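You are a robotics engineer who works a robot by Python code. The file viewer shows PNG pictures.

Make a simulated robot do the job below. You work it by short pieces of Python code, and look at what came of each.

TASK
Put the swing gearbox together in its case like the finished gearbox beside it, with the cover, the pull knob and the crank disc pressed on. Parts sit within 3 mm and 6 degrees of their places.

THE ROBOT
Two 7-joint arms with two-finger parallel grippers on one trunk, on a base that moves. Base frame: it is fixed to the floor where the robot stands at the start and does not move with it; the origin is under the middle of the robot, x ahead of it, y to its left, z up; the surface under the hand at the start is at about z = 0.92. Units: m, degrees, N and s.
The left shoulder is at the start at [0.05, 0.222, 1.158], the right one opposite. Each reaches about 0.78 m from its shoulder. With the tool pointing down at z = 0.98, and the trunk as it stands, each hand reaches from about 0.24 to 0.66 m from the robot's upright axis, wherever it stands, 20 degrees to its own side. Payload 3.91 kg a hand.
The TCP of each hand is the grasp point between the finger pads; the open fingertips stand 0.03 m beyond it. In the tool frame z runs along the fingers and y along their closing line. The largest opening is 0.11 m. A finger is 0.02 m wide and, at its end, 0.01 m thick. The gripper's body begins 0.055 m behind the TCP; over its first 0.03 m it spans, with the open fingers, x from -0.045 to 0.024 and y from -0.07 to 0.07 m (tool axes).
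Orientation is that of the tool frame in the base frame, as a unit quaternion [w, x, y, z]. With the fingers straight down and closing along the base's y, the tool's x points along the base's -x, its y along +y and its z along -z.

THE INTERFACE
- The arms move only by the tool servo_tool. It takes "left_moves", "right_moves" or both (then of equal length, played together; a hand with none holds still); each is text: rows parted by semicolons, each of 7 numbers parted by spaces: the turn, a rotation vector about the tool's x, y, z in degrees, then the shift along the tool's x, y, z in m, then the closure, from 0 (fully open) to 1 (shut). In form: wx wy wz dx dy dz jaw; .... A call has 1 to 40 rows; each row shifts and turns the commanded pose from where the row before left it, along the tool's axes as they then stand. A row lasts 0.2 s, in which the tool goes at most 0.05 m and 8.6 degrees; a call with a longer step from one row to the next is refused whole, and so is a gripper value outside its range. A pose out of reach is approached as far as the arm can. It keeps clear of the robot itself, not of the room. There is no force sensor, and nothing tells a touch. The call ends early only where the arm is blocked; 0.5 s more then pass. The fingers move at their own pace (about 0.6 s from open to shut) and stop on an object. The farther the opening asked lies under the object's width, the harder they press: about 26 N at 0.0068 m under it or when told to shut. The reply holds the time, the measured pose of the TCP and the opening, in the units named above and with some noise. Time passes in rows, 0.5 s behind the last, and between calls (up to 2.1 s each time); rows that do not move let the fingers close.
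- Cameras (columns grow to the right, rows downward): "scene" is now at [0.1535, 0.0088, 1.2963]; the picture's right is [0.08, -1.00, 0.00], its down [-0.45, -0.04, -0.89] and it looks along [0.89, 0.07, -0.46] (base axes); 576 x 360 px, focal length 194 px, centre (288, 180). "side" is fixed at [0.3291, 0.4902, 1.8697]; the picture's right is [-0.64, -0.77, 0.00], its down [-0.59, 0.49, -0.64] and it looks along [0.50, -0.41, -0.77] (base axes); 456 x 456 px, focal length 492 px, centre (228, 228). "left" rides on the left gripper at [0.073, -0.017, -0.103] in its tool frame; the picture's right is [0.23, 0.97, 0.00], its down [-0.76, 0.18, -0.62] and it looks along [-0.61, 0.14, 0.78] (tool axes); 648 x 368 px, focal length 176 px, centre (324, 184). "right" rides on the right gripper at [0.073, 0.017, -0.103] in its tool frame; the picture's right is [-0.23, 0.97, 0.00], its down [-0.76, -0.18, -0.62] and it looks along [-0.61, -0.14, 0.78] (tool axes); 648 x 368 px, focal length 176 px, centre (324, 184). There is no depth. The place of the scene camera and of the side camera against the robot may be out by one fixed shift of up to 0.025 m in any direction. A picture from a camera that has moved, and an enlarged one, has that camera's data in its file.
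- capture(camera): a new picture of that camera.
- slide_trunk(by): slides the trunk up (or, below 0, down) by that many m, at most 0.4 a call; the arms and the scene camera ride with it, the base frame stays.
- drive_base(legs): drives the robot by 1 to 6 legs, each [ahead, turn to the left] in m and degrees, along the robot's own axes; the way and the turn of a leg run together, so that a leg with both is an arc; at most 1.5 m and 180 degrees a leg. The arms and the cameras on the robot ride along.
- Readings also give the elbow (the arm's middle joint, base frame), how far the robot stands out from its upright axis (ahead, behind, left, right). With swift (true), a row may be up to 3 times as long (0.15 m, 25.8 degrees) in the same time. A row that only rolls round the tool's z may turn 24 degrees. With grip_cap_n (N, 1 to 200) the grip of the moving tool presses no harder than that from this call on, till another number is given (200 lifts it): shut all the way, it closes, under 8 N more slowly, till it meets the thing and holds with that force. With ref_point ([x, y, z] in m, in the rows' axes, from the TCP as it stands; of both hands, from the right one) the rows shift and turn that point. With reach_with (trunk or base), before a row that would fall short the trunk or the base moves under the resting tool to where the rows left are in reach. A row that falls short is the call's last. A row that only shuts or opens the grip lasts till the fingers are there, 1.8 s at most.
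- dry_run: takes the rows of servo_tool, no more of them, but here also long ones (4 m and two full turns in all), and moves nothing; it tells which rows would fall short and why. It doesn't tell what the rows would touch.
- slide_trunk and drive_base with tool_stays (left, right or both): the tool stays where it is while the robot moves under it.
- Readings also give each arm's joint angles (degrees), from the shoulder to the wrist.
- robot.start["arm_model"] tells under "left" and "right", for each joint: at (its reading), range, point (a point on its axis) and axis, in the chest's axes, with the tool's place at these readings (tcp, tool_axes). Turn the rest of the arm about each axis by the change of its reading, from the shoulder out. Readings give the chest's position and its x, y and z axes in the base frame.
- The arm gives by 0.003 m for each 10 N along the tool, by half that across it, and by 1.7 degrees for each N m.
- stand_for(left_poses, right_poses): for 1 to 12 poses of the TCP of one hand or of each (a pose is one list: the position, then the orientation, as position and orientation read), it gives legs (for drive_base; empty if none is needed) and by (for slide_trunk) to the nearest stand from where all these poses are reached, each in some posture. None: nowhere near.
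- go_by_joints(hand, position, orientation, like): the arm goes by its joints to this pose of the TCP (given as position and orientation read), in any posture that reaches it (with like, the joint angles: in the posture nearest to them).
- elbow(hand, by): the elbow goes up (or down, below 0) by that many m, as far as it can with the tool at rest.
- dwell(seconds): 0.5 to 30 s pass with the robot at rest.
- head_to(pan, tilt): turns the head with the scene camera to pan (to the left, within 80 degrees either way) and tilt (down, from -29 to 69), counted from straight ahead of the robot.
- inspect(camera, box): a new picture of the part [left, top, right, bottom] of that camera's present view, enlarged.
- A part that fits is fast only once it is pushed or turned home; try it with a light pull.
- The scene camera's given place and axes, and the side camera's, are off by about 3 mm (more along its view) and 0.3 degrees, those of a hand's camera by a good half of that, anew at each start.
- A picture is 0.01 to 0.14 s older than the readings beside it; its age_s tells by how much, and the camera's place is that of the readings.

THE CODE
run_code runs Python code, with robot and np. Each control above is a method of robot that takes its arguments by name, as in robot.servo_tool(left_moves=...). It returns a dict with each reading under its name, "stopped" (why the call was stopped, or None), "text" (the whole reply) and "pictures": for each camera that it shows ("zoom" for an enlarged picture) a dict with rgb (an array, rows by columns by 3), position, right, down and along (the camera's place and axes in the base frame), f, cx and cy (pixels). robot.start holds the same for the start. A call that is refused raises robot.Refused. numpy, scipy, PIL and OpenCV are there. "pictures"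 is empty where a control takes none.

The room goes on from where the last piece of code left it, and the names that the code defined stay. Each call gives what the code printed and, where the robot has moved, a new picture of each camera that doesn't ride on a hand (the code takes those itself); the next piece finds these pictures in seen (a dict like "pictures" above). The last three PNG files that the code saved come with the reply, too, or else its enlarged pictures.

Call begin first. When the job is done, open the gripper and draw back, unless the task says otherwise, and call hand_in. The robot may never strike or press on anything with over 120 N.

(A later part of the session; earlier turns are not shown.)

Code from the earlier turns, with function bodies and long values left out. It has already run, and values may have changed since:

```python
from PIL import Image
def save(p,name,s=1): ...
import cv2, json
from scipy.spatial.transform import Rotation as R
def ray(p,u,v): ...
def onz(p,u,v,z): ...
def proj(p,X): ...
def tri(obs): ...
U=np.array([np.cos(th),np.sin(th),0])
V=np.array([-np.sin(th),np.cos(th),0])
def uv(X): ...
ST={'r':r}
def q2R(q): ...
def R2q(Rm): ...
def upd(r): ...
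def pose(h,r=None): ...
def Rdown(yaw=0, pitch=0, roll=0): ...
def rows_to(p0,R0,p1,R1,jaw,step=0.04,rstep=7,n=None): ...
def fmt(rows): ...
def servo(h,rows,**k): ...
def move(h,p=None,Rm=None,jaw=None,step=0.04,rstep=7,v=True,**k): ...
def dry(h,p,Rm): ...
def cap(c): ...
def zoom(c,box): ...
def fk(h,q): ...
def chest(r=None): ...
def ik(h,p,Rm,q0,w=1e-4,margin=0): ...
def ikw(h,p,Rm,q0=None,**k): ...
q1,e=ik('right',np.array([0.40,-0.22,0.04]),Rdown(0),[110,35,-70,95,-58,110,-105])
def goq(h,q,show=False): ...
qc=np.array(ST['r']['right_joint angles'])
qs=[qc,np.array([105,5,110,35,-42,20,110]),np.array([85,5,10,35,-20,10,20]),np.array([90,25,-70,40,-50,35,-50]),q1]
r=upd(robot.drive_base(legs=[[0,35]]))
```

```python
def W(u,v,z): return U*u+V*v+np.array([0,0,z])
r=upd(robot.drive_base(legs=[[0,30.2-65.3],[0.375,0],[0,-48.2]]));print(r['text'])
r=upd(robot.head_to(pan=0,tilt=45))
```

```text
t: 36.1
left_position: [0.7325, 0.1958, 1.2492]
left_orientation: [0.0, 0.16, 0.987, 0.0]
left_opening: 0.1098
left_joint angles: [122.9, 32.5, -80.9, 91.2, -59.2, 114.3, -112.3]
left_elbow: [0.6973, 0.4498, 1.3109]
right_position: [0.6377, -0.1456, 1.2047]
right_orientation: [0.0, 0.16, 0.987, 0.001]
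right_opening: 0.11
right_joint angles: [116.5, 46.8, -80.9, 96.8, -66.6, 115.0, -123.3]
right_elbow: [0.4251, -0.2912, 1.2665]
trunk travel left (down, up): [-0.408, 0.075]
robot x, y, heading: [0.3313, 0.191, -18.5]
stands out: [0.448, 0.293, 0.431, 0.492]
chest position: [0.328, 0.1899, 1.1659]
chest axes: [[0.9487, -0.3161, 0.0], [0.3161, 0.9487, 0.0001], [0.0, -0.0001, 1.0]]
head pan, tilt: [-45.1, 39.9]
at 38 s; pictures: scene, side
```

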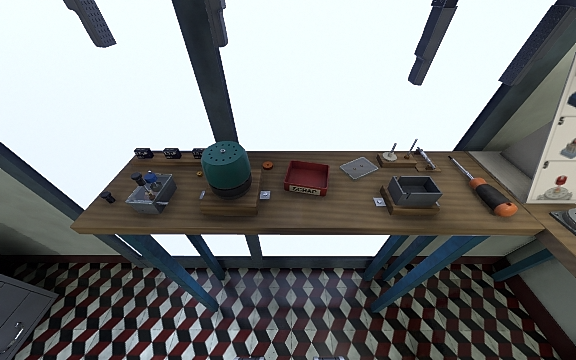

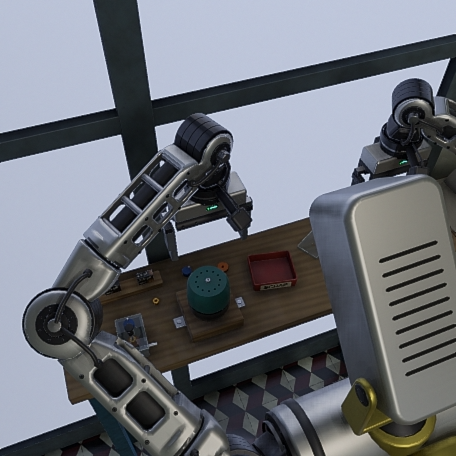

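```python
TH=-18.5
RT=R.from_euler('z',TH,degrees=True);RTi=RT.inv()
def pose(h,r=None):
    r=r or ST['r']; return RTi.apply(r[h+'_position']),RTi*q2R(r[h+'_orientation'])
def chest(r=None):
    r=r or ST['r'];return RTi.apply(r['chest position']),RTi*R.from_matrix(np.array(r['chest axes']).T)
def T(p):
    q=dict(p)
    for k in ['position','right','down','along']: q[k]=RTi.apply(np.array(p[k],float))
    return q
def cap(c):
    r=upd(robot.capture(camera=c)); p=T(r['pictures'][c]);p['cam']=c;p['r']={h:pose(h) for h in ['left','right']};return p
def zoom(c,box):
    r=upd(robot.inspect(camera=c,box=[int(round(b)) for b in box])); p=T(r['pictures']['zoom']);p['cam']=c;p['r']={h:pose(h) for h in ['left','right']};return p
def goq(h,q,show=False):
    a,b,c=fk(h,q);cp,Rc=chest()
    return goj(h,cp+Rc.apply(a),Rc*b,q)
def goj(h,p,Rm,q=None):
    k={} if q is None else dict(like=[float(x) for x in q])
    try:
        r=upd(robot.go_by_joints(hand=h,position=[float(x) for x in RT.apply(p)],orientation=R2q(RT*Rm),**k))
        print(h,pose(h)[0],r[h+'_joint angles']);return True
    except robot.Refused as e: print('refused',e);return False
def look(X):
    c,Rc=chest();d=Rc.inv().apply(np.array(X)-c)-np.array([0.08,0,0.14])
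    pan=np.degrees(np.arctan2(d[1],d[0]));tilt=np.degrees(np.arctan2(-d[2],np.hypot(d[0],d[1])))
    return upd(robot.head_to(pan=float(pan),tilt=float(min(tilt,69))))
def zat(c,X,size,full=None):
    # zoom of camera c on point X; size = width of the view in m at X
    p=full or cap(c);u,v=proj(p,X);z=(np.array(X)-p['position'])@p['along']
    H,Wd=p['rgb'].shape[:2];w=max(size*p['f']/z,24);hh=w*(H/Wd if c!='side' else 1)
    l=np.clip(u-w/2,0,Wd-w);t=np.clip(v-hh/2,0,H-hh)
    return zoom(c,[l,t,l+w,t+hh])
P0=cap('scene')
for n,(u,v) in dict(fl=(72,233),fr=(543,235),bl=(135,152),br=(462,152)).items(): print(n,onz(P0,u,v,.92))
look([0.67,0.57,0.95]);Z1=zat('scene',[0.67,0.57,0.96],0.22);save(Z1,'a.png',2)
look([0.66,0.0,0.95]);Z2=zat('scene',[0.66,0.0,0.96],0.22);save(Z2,'b.png',2)
Z3=zat('scene',[0.81,-0.02,0.95],0.28);save(Z3,'c.png',2)
print({k:v for k,v in Z3.items() if k not in('rgb','r')},Z3['rgb'].shape)
```

```text
fl [0.5884 0.7173 0.92  ]
fr [ 0.5851 -0.2221  0.92  ]
bl [0.8559 0.7402 0.92  ]
br [ 0.8571 -0.2328  0.92  ]
{'position': array([0.37  , 0.2157, 1.2809]), 'right': array([-0.6535, -0.7569,  0.    ]), 'down': array([-0.4787,  0.4135, -0.7745]), 'along': array([ 0.5862, -0.5062, -0.6326]), 'f': 1205.7, 'cx': 511.4, 'cy': 285.5, 'age_s': 0.022, 'cam': 'scene'} (360, 576, 3)
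at 41 s; pictures: scene, side, a.png, b.png, c.png
```

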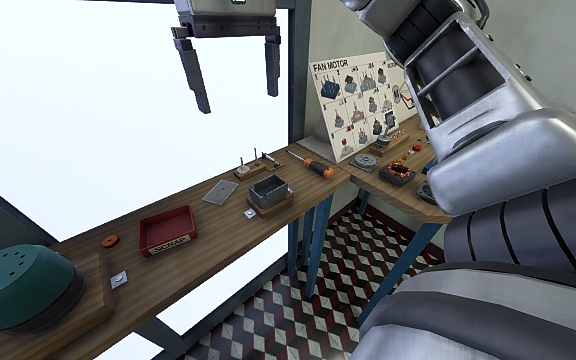

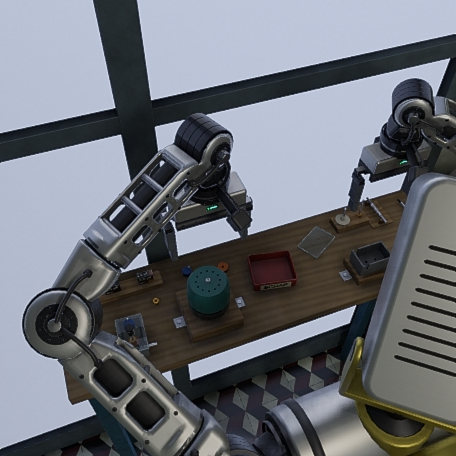

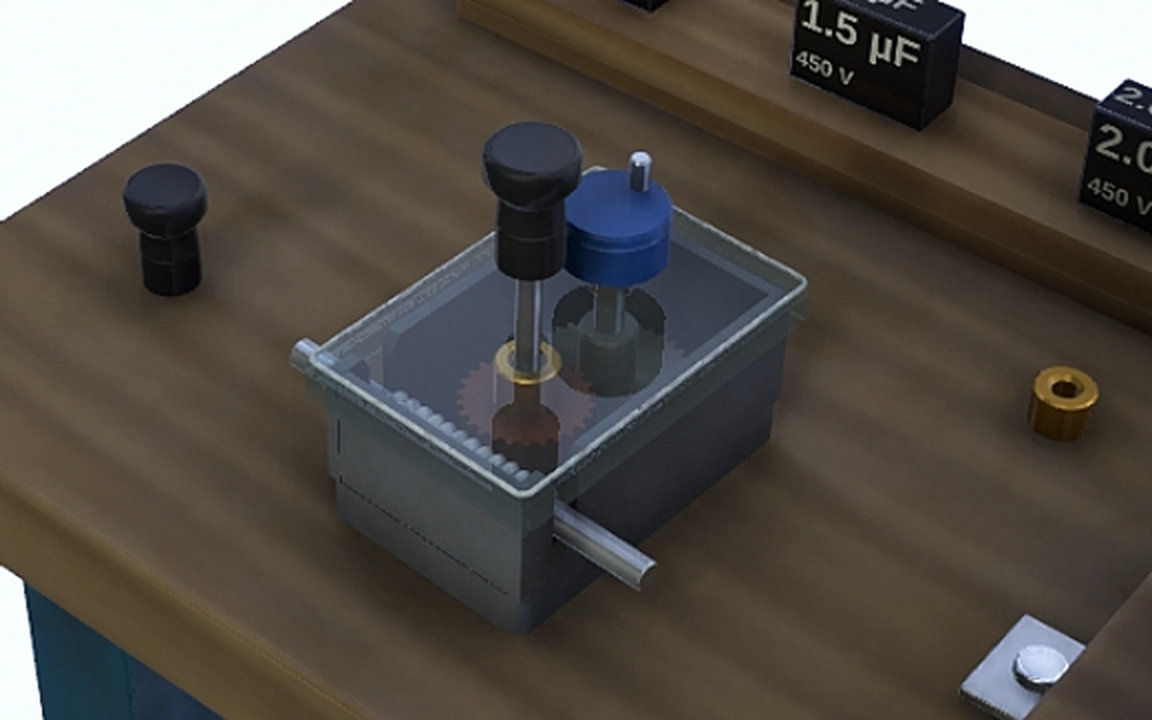

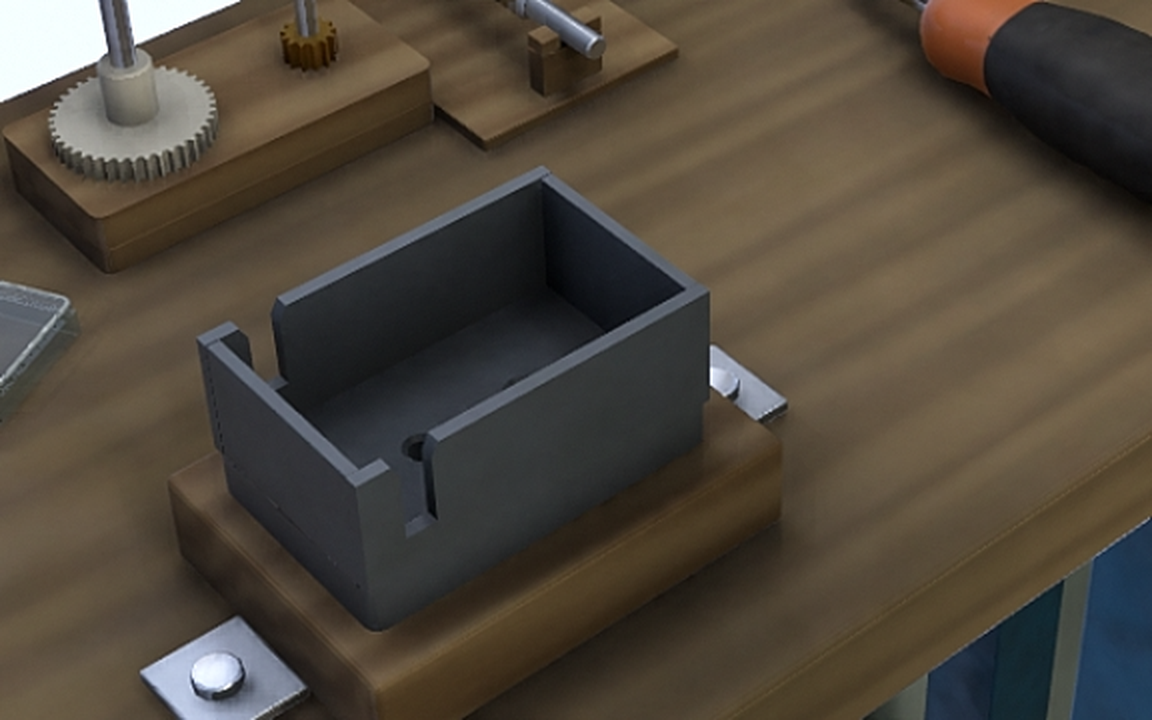

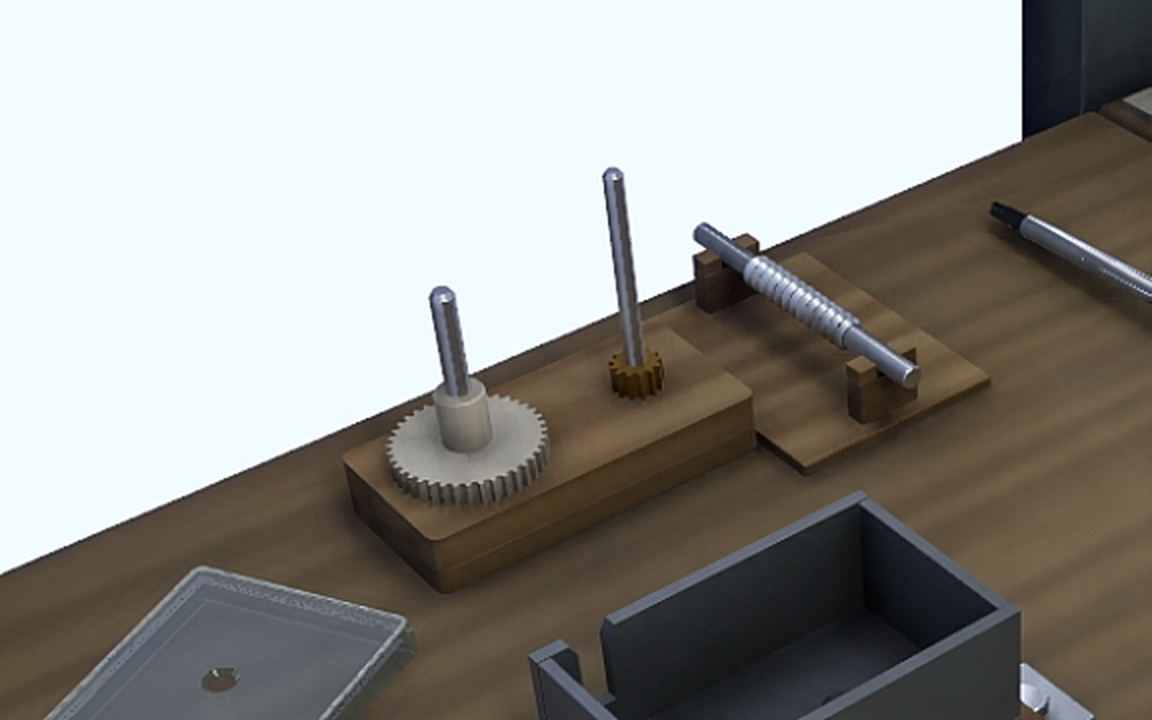

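```python
def flip(p):
    q=dict(p);H,Wd=p['rgb'].shape[:2]
    q['rgb']=np.ascontiguousarray(p['rgb'][::-1,::-1]);q['right']=-p['right'];q['down']=-p['down'];q['cx']=Wd-p['cx'];q['cy']=H-p['cy'];return q
def zf(c,X,size):
    p=zat(c,X,size);return flip(p) if c in('left','right') else p
move('left',[0.66,0.57,1.16],Rdown(0))
move('left',[0.68,0.58,1.08],Rdown(0))
p=cap('left');save(flip(p),'a.png',1.5)
A1=zf('left',[0.66,0.58,0.96],0.2);save(A1,'b.png',2)
print(ST['r']['left_joint angles'])
```

```text
left at [0.6597 0.5708 1.1591] err mm [-0.3  0.8 -0.9] rot err [-0.02  0.11  0.08] open 0.1098
left at [0.6782 0.5787 1.08  ] err mm [-1.8 -1.3  0. ] rot err [0.09 0.13 0.08] open 0.1098
[119.6, 58.9, -106.8, 101.2, -73.6, 95.9, -139.2]
at 43 s; pictures: scene, side, a.png, b.png
```

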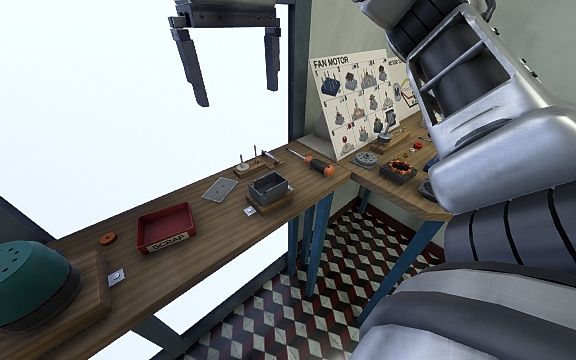

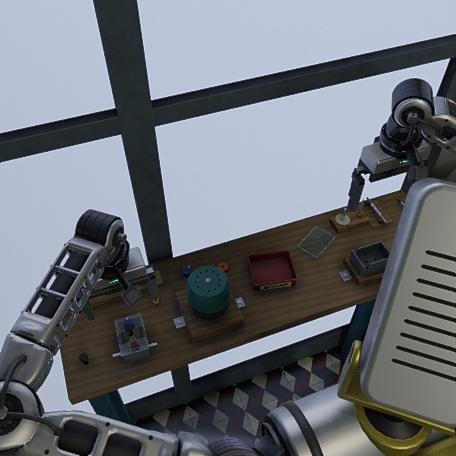

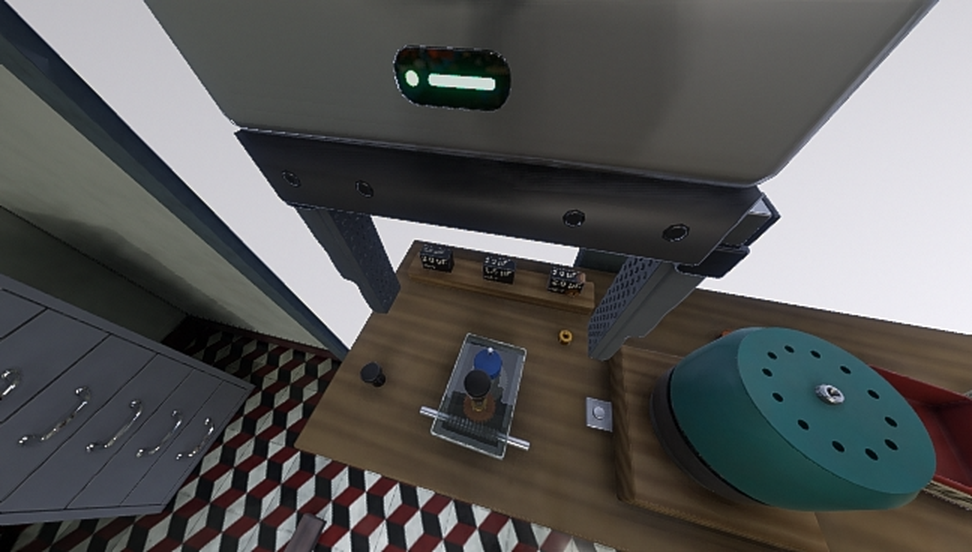

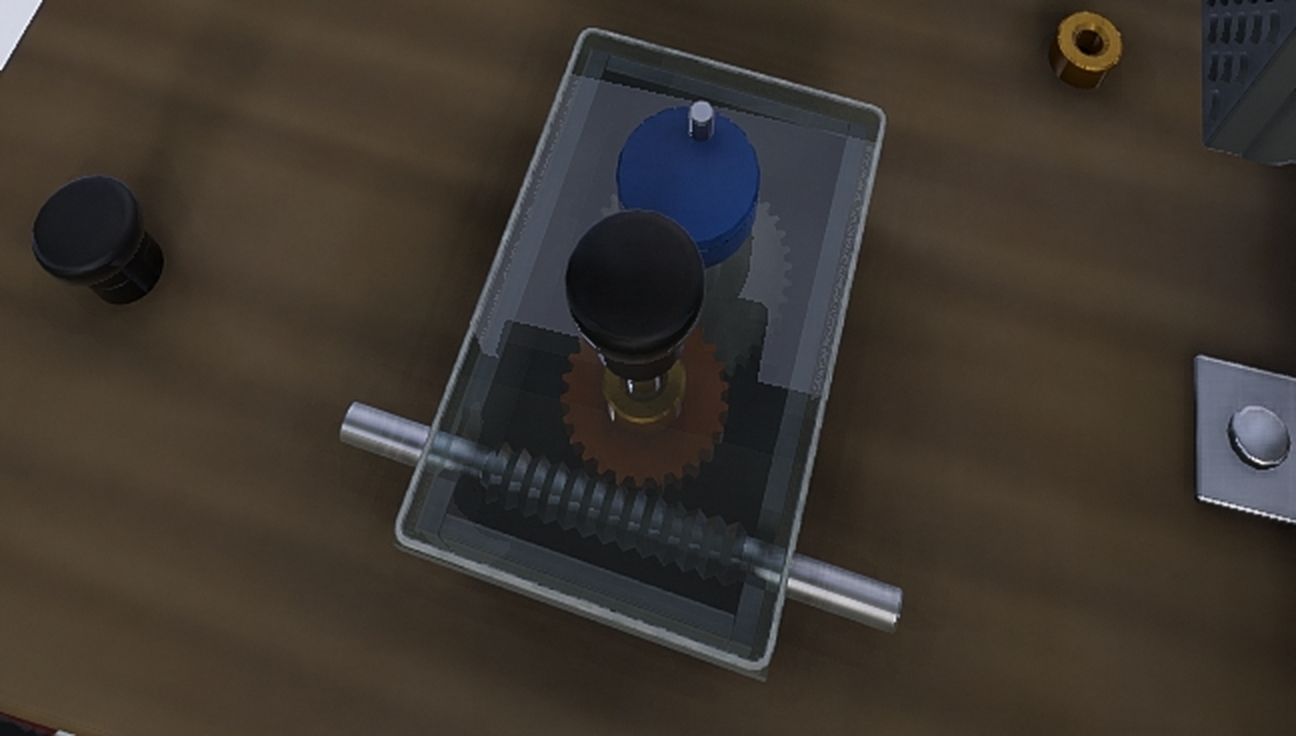

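```python
CAMT={'left':np.array([0.073,-0.017,-0.103]),'right':np.array([0.073,0.017,-0.103])}
def tcp_for_cam(h,c,Rm): return np.array(c)-Rm.apply(CAMT[h])
move('left',[0.62,0.66,1.08],Rdown(-20,10))
A2=zf('left',[0.66,0.58,0.96],0.2);save(A2,'a.png',2)
Rm=Rdown(-30,50);pt=tcp_for_cam('left',[0.53,0.68,1.03],Rm);print(pt)
dry('left',pt,Rm)
```

```text
left at [0.624  0.6606 1.0813] err mm [4.  0.6 1.3] rot err [-0.22 -0.44 -0.56] open 0.1098
[0.6475 0.6318 1.0197]
left hand would fall short: row 3, 4, 5, 6, 7, 8 (row 3: joint 7 at its end (1 is at the shoulder); short by 0.004 m and 3.0 degrees; another posture of the arm reaches the last pose; with reach_with the robot looks for a place from which the rows are in reach)
at 45 s; pictures: scene, side, a.png
```

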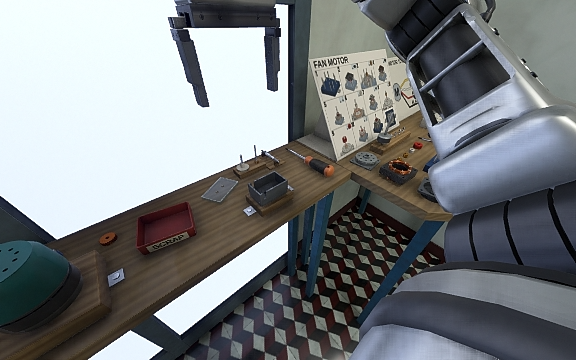

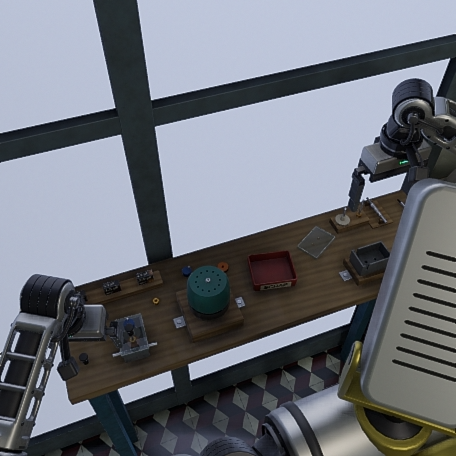

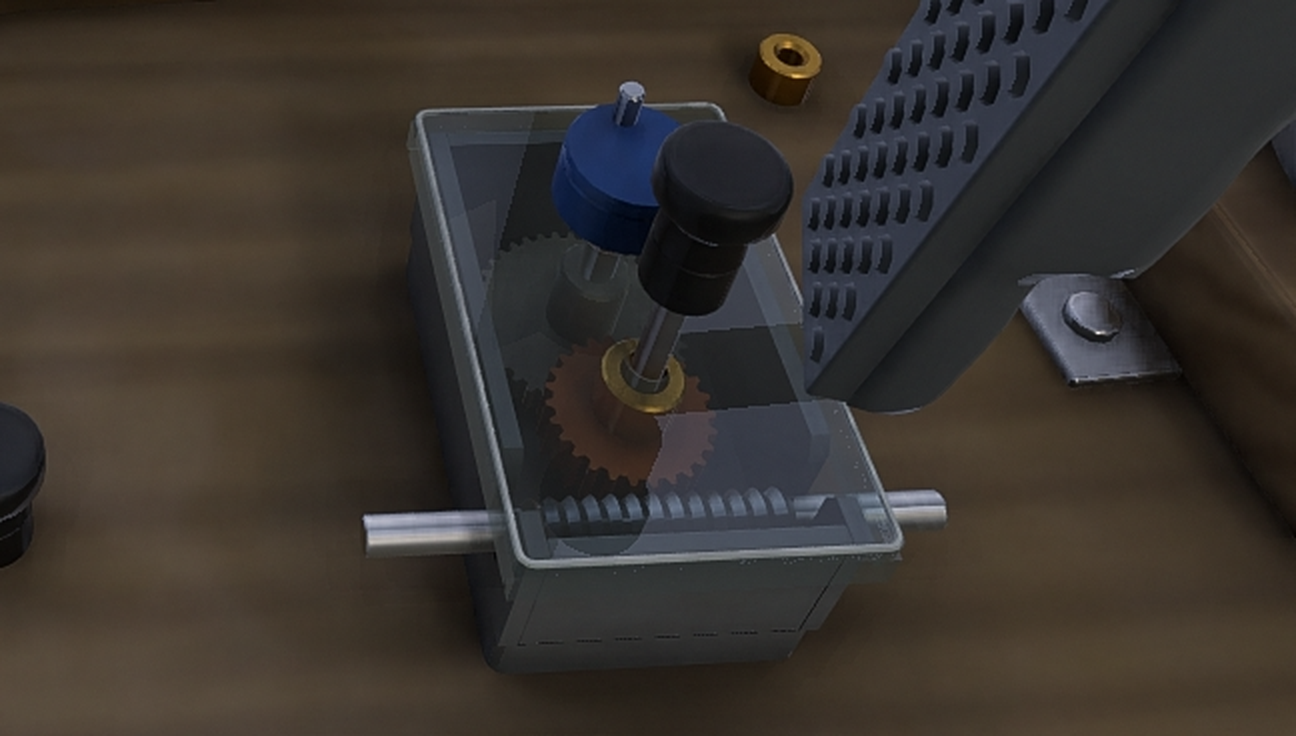

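```python
def t2(*obs,s=2):
    X,e=tri([(p,u/s,v/s) for p,u,v in obs]);return X,[list(x*s) for x in e]
for n,a,b in [('pin',(701,111),(632,91)),('knob',(635,275),(724,172)),('FL',(398,533),(520,568)),('FR',(768,670),(905,550)),('BL',(585,28),(415,109)),('BR',(885,108),(720,101)),('wl',(349,421),(364,536)),('wr',(897,610),(944,509)),('bush',(1089,40),(790,54))]:
    X,e=t2((A1,*a),(A2,*b));print(n,X,np.round(e,1).tolist())
move('left',[0.62,0.60,1.10],Rdown(10,10))
Rm=Rdown(30,35);pt=tcp_for_cam('left',[0.50,0.50,1.07],Rm);print(pt)
dry('left',pt,Rm)
```

```text
pin [0.6908 0.5787 0.989 ] [[-1.0, -2.8], [2.0, 2.2]]
knob [0.66   0.5806 1.0068] [[-0.8, -2.8], [2.0, 2.0]]
FL [0.6306 0.6094 0.9609] [[-0.4, -2.4], [1.6, 1.8]]
FR [0.6267 0.5547 0.9618] [[-1.0, -3.2], [2.4, 2.0]]
BL [0.7126 0.6046 0.9625] [[-1.6, -4.6], [3.0, 3.8]]
BR [0.7088 0.5501 0.9639] [[-0.6, -1.8], [1.4, 1.2]]
wl [0.6454 0.6263 0.9443] [[-0.8, -3.6], [2.4, 3.0]]
wr [0.6392 0.5367 0.9465] [[-0.2, -0.8], [0.8, 0.6]]
bush [0.7471 0.5103 0.9319] [[-1.2, -2.6], [2.0, 1.8]]
left at [0.6187 0.6    1.0973] err mm [-1.3  0.  -2.7] rot err [0.08 0.13 0.68] open 0.1098
[0.5945 0.5742 1.0275]
left hand would fall short: row 7, 8 (row 7: joint 4 at its end (1 is at the shoulder); short by 0.005 m and 2.0 degrees; the last pose is in reach with the trunk moved by -0.1 m; with reach_with the robot looks for a place from which the rows are in reach)
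at 46 s; pictures: scene, side
```

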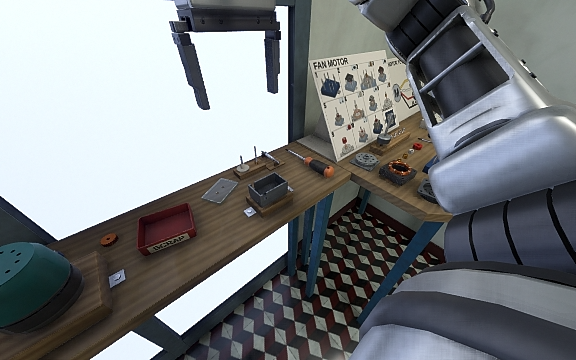

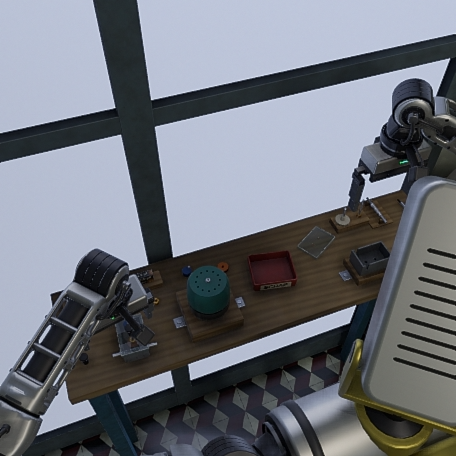

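```python
Rm=Rdown(25,25);pt=tcp_for_cam('left',[0.53,0.52,1.11],Rm)
move('left',pt,Rm)
A3=zf('left',[0.66,0.58,0.96],0.2);save(A3,'a.png',2)
move('left',[0.70,0.56,1.15],Rdown(0))
move('left',[0.77,0.40,1.15],Rdown(0))
p=cap('left');save(flip(p),'b.png',1.5)
A4=zf('left',[0.79,0.38,0.93],0.25);save(A4,'c.png',2)
```

```text
left at [0.622  0.5814 1.0494] err mm [-0.3 -0.4  1.9] rot err [ 0.21 -0.02 -0.47] open 0.1098
left at [0.7012 0.5598 1.1498] err mm [ 1.2 -0.2 -0.2] rot err [-0.28  0.3   0.2 ] open 0.1098
left at [0.7693 0.4001 1.149 ] err mm [-0.7  0.1 -1. ] rot err [ 0.13 -0.09  0.08] open 0.1098
at 50 s; pictures: scene, side, a.png, b.png, c.png
```

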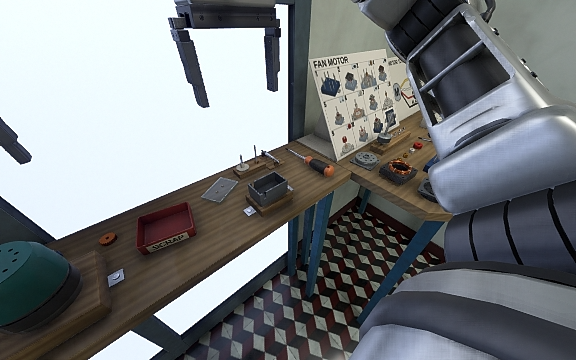

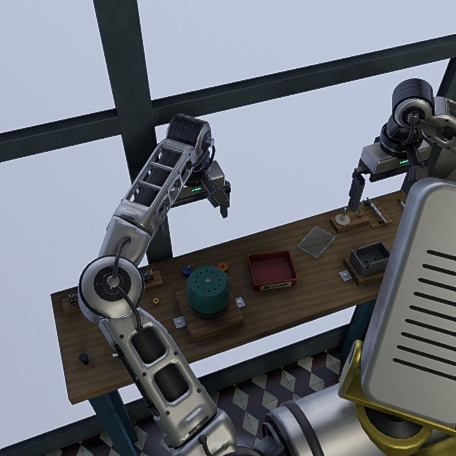

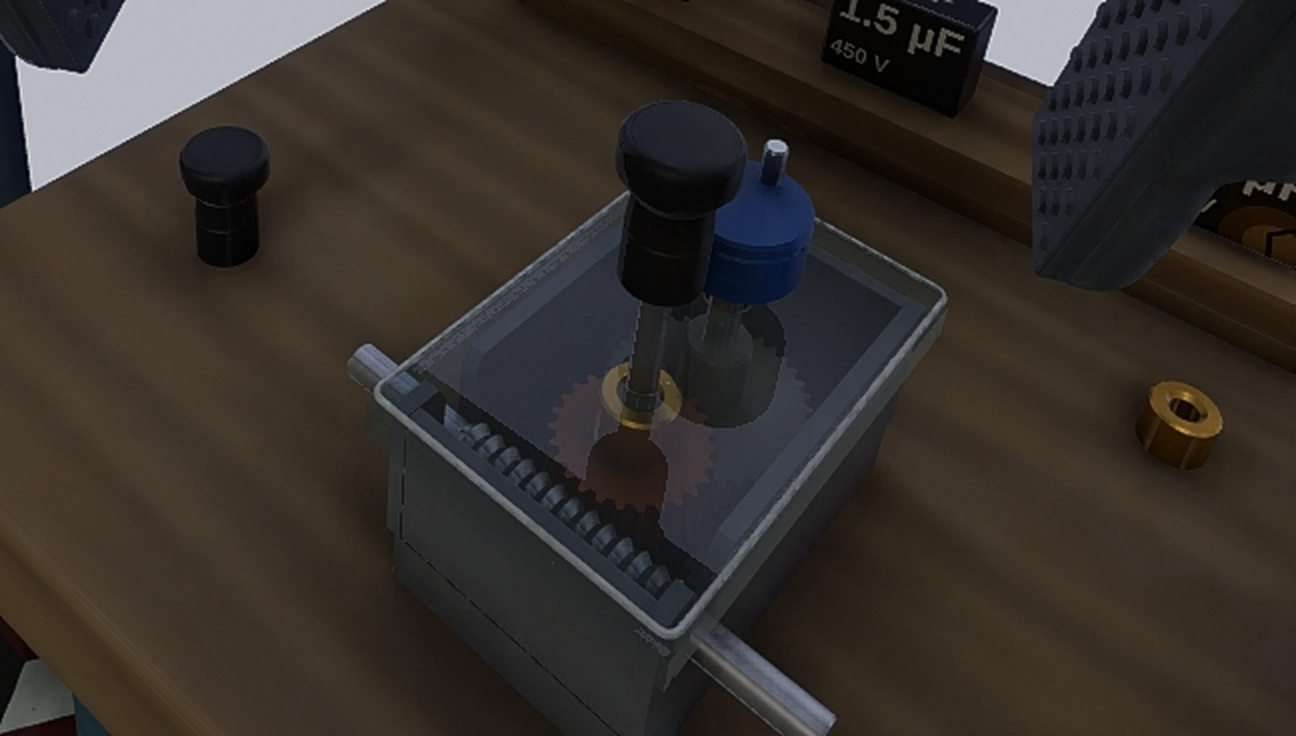

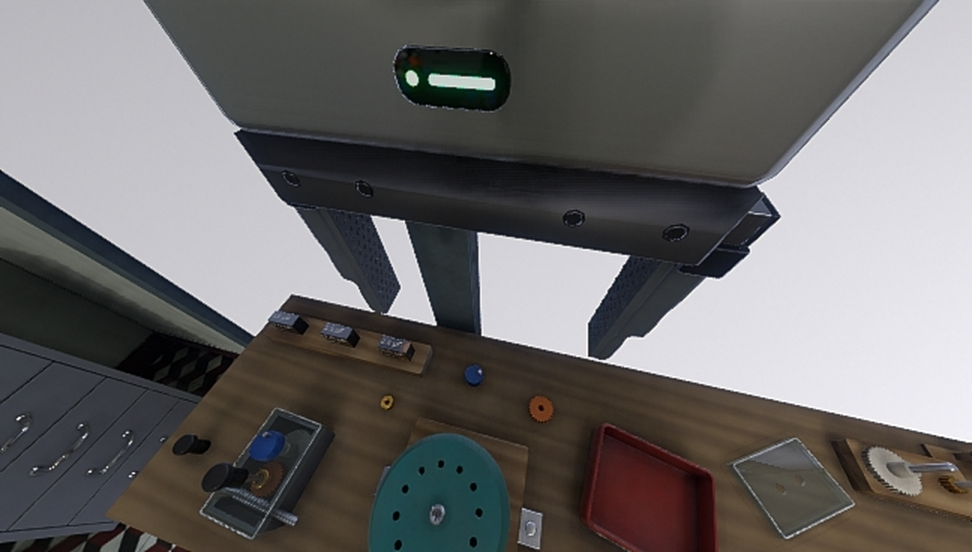

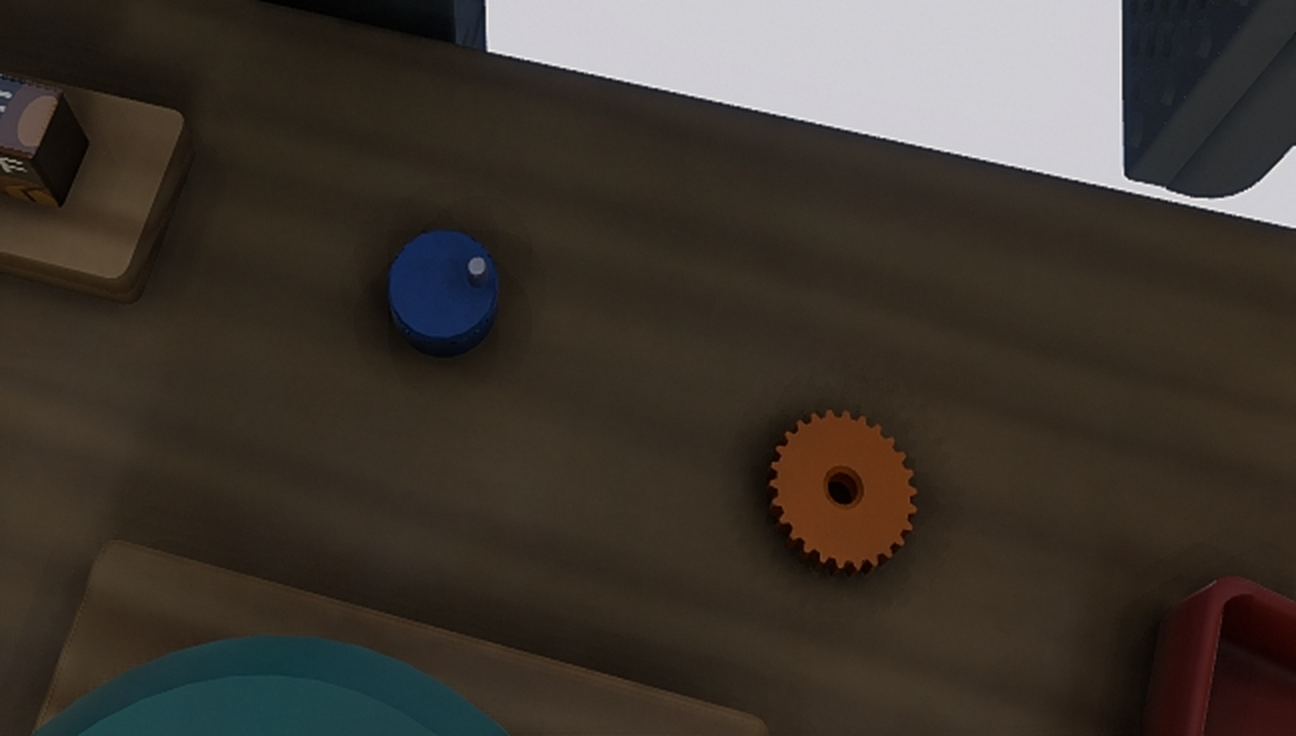

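```python
for n,a,b,c in [('pin',(701,111),(632,91),(776,146)),('knob',(635,275),(724,172),(681,135)),('FL',(398,533),(520,568),(374,392)),('FR',(768,670),(905,550),(675,640)),('BR',(885,108),(720,101),(947,294)),('wl',(349,421),(364,536),(358,358)),('wr',(897,610),(944,509),(826,727)),('bush',(1089,40),(790,54),(1186,406)),('refbush',(645,390),(644,375),(641,396)),('orange',(645,402),(632,412),(632,440)),('bluetop',(688,172),(623,155),(750,205))]:
    X,e=t2((A1,*a),(A2,*b),(A3,*c));print(n,X,np.round(e,1).tolist())
def enh(p,g=0.6):
    a=p['rgb'].astype(float)/255;a=a/np.percentile(a,99);return (np.clip(a,0,1)**g*255).astype(np.uint8)
def crop(p,box,s,name,g=0.6):
    im=Image.fromarray(enh(p,g)).crop(box);im=im.resize((im.width*s,im.height*s),Image.LANCZOS);im.save(name)
crop(A3,(200,80,450,330),4,'a.png');crop(A2,(200,80,450,330),4,'b.png');crop(A1,(190,60,460,330),4,'c.png')
```

```text
pin [0.6914 0.5784 0.9871] [[1.4, -1.4], [-0.6, 7.2], [2.6, -5.0]]
knob [0.6601 0.5806 1.0058] [[-0.4, -1.0], [-0.2, 6.2], [3.8, -4.0]]
FL [0.6306 0.6093 0.9594] [[1.8, -1.2], [0.2, 6.2], [1.8, -4.0]]
FR [0.6267 0.5543 0.9605] [[1.0, -2.0], [1.4, 5.8], [1.8, -4.6]]
BR [0.71   0.5494 0.9606] [[2.2, 0.4], [-2.2, 8.2], [4.2, -7.4]]
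wl [0.6455 0.6263 0.9423] [[1.4, -1.8], [0.4, 8.4], [3.0, -5.0]]
wr [0.6393 0.5363 0.9451] [[1.4, 0.4], [-0.2, 4.4], [2.0, -4.6]]
bush [0.7486 0.5092 0.9292] [[1.4, -2.0], [0.4, 5.2], [0.6, -3.8]]
refbush [0.6589 0.5798 0.9566] [[1.0, -8.6], [5.2, 11.4], [0.2, -5.0]]
orange [0.6588 0.5798 0.9468] [[1.6, -5.0], [2.8, 9.0], [0.8, -5.0]]
bluetop [0.6859 0.5791 0.9777] [[1.8, -5.8], [2.8, 8.8], [-0.2, -4.2]]
at 50 s; pictures: a.png, b.png, c.png
```

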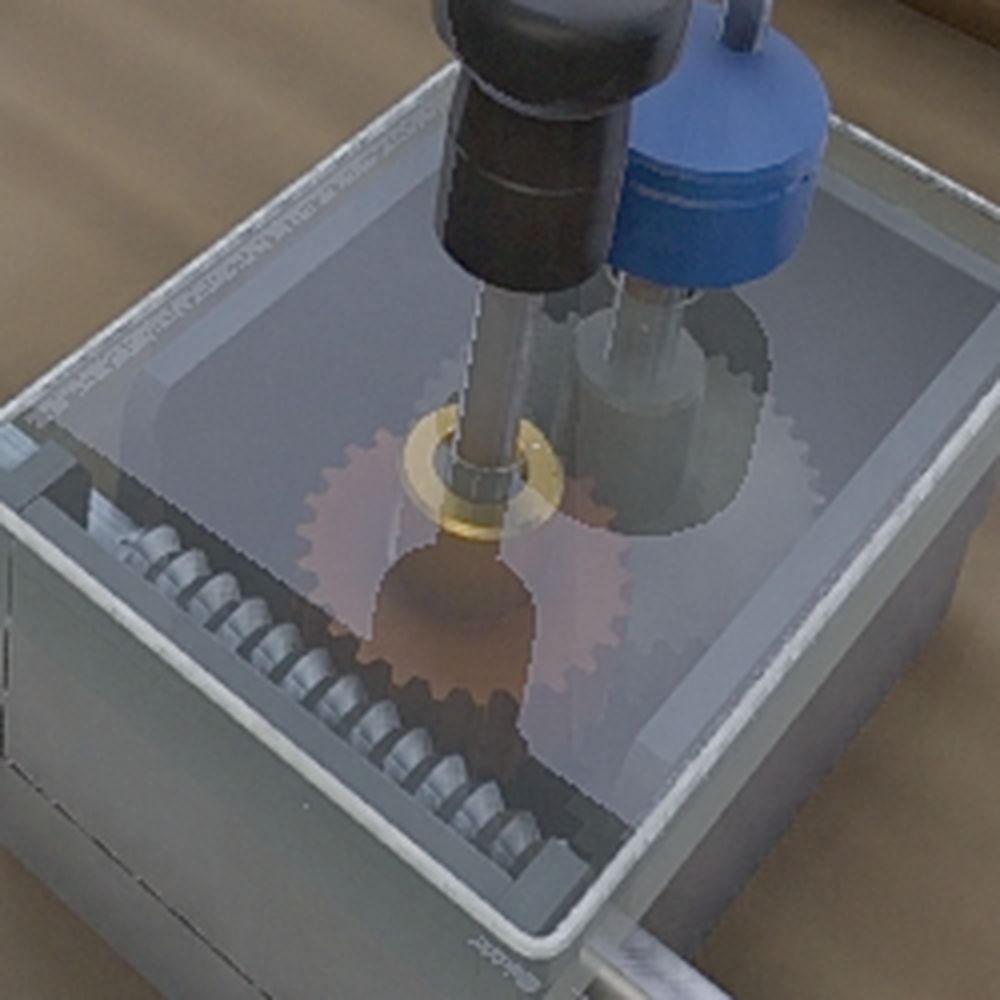

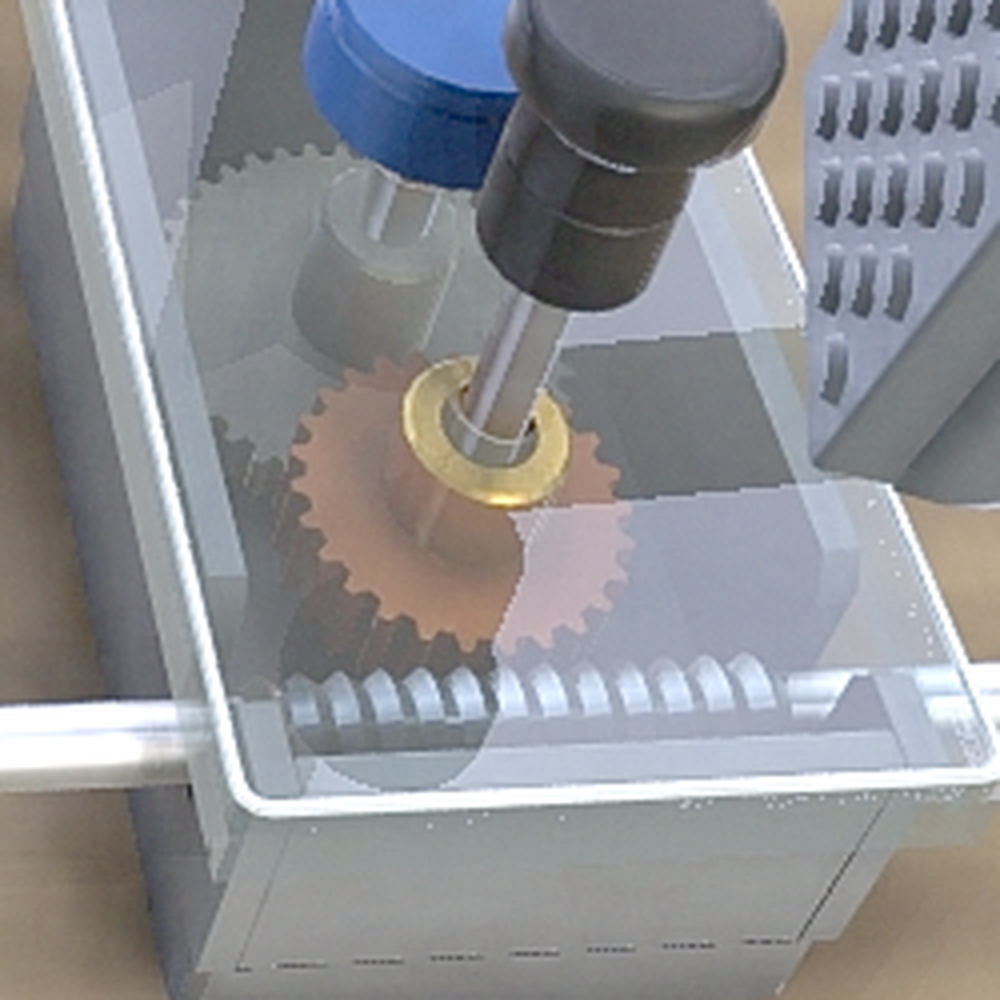

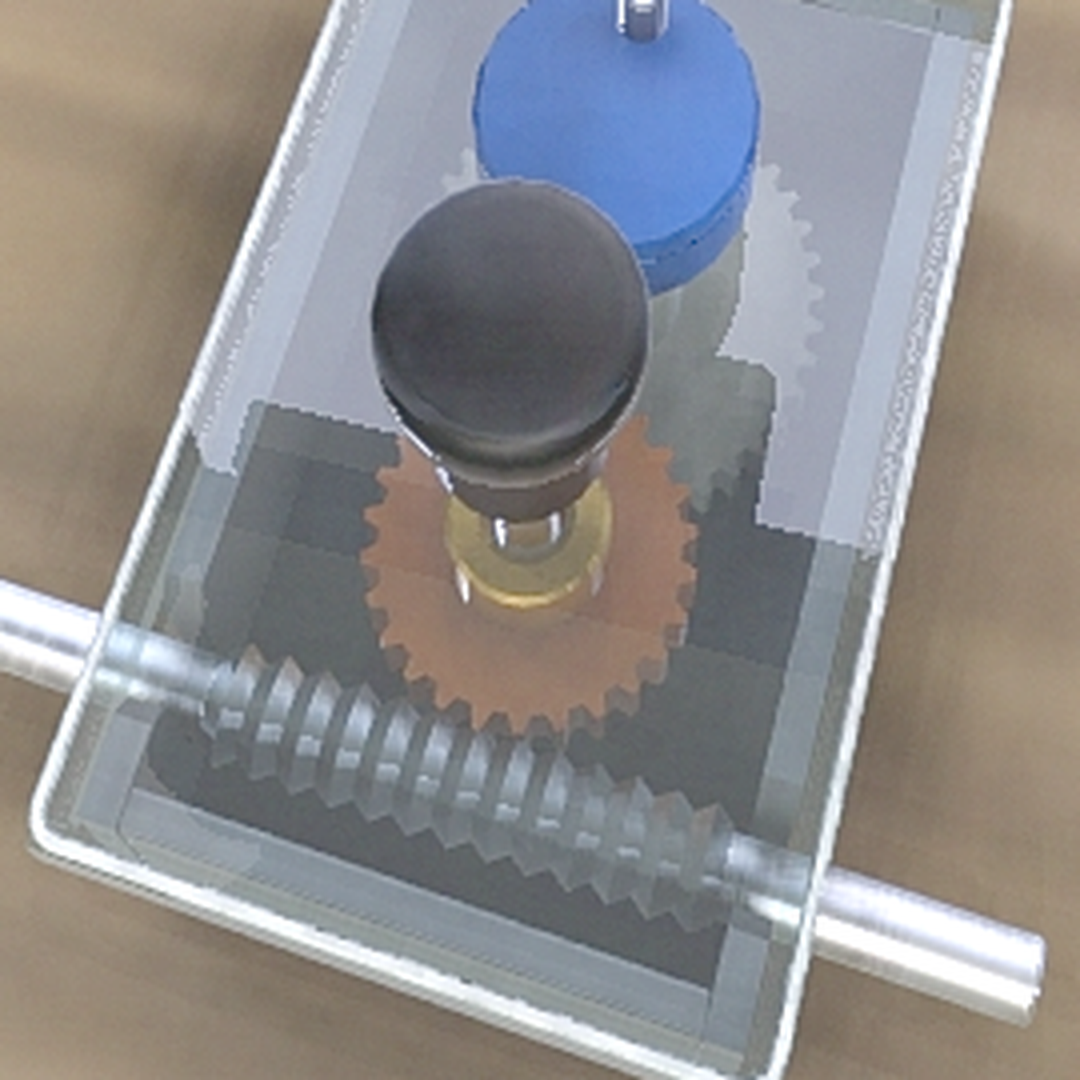

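```python
move('left',[0.69,0.42,1.15],Rdown(0));upd(robot.dwell(seconds=0.5))
B1=flip(cap('left'));save(B1,'a.png',2)
look([0.67,0.40,1.0]);B2=zat('scene',[0.67,0.40,1.02],0.25);save(B2,'b.png',2)
for i in range(4):
    p=cap('left');print(p['position'],p['along'],pose('left')[0],ST['r']['left_orientation'])
```

```text
left at [0.691  0.4214 1.1499] err mm [ 1.   1.4 -0.1] rot err [-0.06 -0.36  0.08] open 0.1098
[0.6205 0.4055 1.2539] [ 0.6094  0.1434 -0.7798] [0.6915 0.4213 1.1498] [0.001, 0.16, 0.987, 0.001]
[0.6205 0.4055 1.2539] [ 0.6094  0.1434 -0.7798] [0.6915 0.4213 1.1498] [0.001, 0.16, 0.987, 0.001]
[0.6205 0.4055 1.2539] [ 0.6094  0.1434 -0.7798] [0.6915 0.4213 1.1498] [0.001, 0.16, 0.987, 0.001]
[0.6205 0.4055 1.2539] [ 0.6094  0.1434 -0.7798] [0.6915 0.4213 1.1498] [0.001, 0.16, 0.987, 0.001]
at 53 s; pictures: scene, side, a.png, b.png
```

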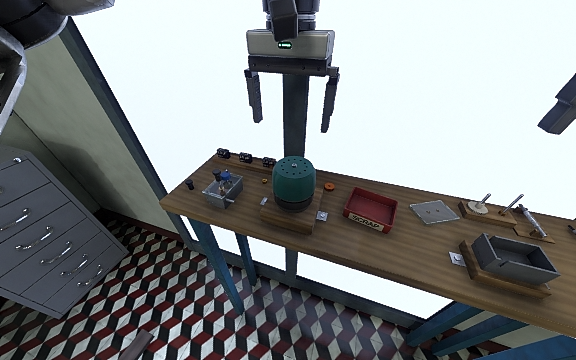

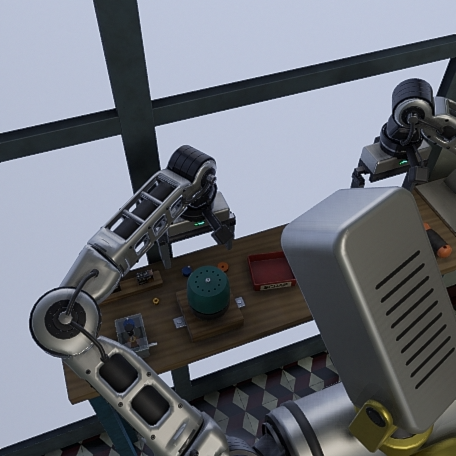

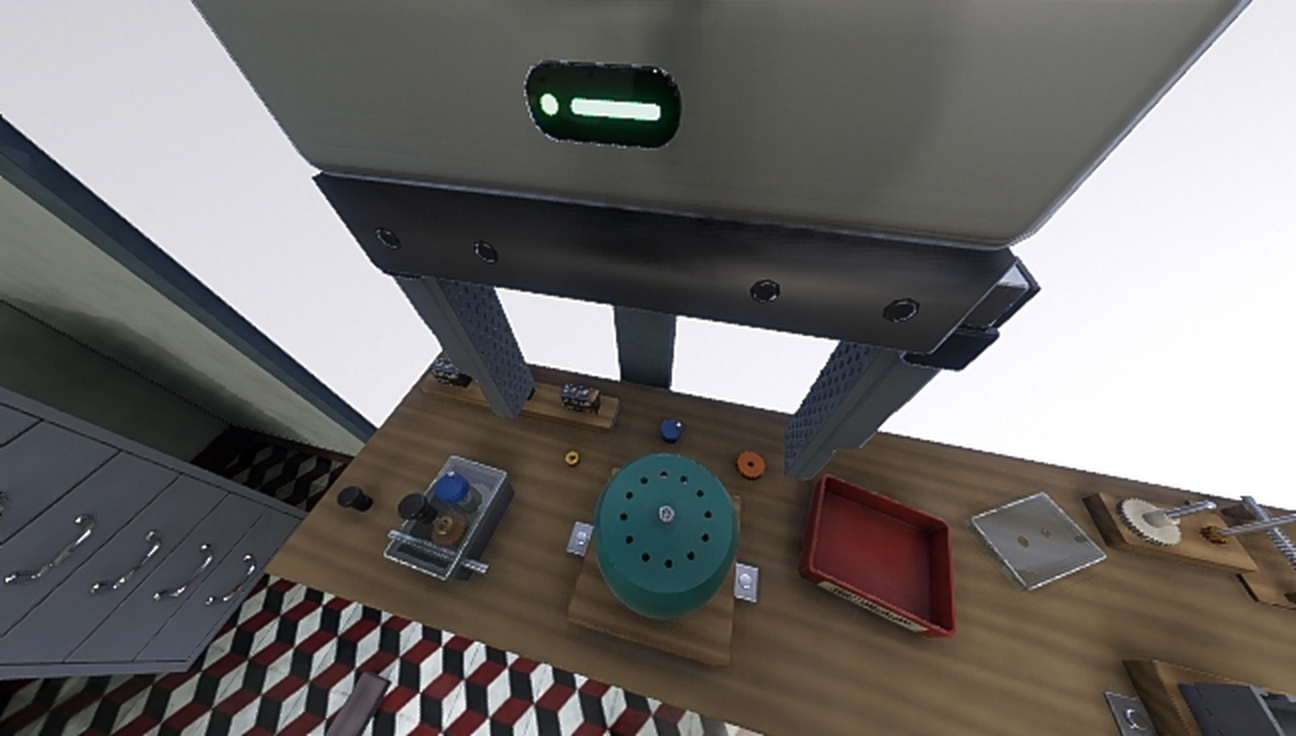

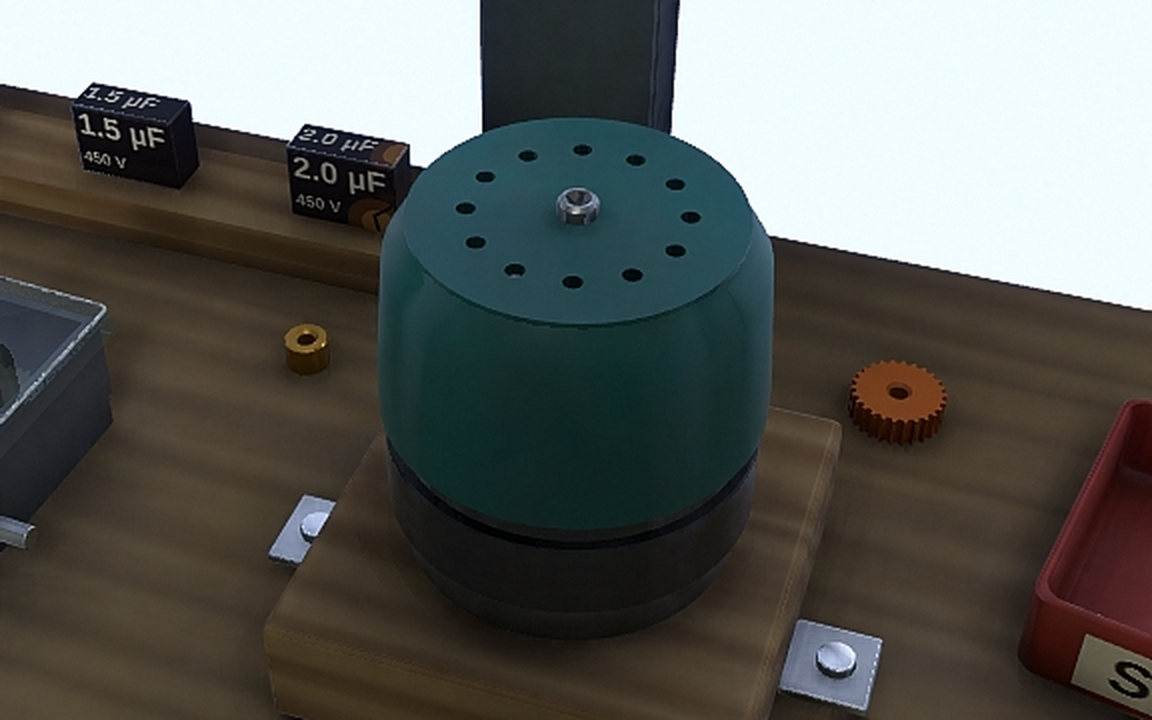

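```python
FAN,e=t2((B1,667,516),(B2,578,210));print(FAN,e)
def holes(p,dbg=None):
    a=p['rgb'].astype(np.float32);g=cv2.GaussianBlur(a[...,1],(0,0),1.0)
    bg=cv2.medianBlur(a[...,1].astype(np.uint8),41).astype(np.float32)
    bgc=cv2.medianBlur(p['rgb'],41).astype(np.float32)
    teal=(bgc[...,1]>bgc[...,0]*1.25)
    m=((g<bg*0.62)&teal).astype(np.uint8)
    n,lab,st,ce=cv2.connectedComponentsWithStats(m)
    out=[]
    for i in range(1,n):
        if st[i,4]<12: continue
        mm=(lab==i).astype(np.uint8);cs,_=cv2.findContours(mm,cv2.RETR_EXTERNAL,cv2.CHAIN_APPROX_NONE)
        hull=np.zeros_like(mm);cv2.fillConvexPoly(hull,cv2.convexHull(cs[0]),1)
        ys,xs=np.nonzero(hull);out.append([xs.mean()+.5,ys.mean()+.5,len(xs)])
    out=np.array(out)
    X=np.array([onz(p,u,v,FAN[2]) for u,v,_ in out]);rr=np.linalg.norm(X[:,:2]-FAN[:2],axis=1)
    k=(rr>0.014)&(rr<0.036)
    return out[k]
CAL={'left':[],'right':[],'scene':[]}
def calshot(h):
    upd(robot.dwell(seconds=0.6));p=zat(h,FAN,0.15);hs=holes(p);CAL[h].append((p,hs));print(len(hs),end=' ')
calshot('left');save(CAL['left'][0][0],'a.png')
zt=FAN[2]+0.075
for yaw,dx,dy,dz,pit in [(0,0.0,0,0,0),(-15,0.03,0.03,0.0,0),(45,0,0,0,0),(90,0,0,0,0),(135,0,0,0,0),(180,0,0,0,0),(180,-0.03,0.04,0.04,0),(120,-0.03,0.05,0.03,-15),(60,-0.04,-0.04,0.0,15),(10,-0.04,0,0.0,20),(0,0,0,0.08,0)]:
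    move('left',[FAN[0]+dx,FAN[1]+dy,zt+dz],Rdown(yaw,pit),v=False);calshot('left')
print(ST['r']['left_joint angles'])
save(CAL['left'][6][0],'b.png')
```

```text
[0.6799 0.4065 1.0522] [[np.float64(4.2), np.float64(-0.6)], [np.float64(-10.8), np.float64(0.8)]]
12 13 12 13 12 15 13 12 12 14 15 12 [126.4, 29.1, -96.3, 85.1, -59.3, 104.0, -121.9]
at 78 s; pictures: scene, side, a.png, b.png
```

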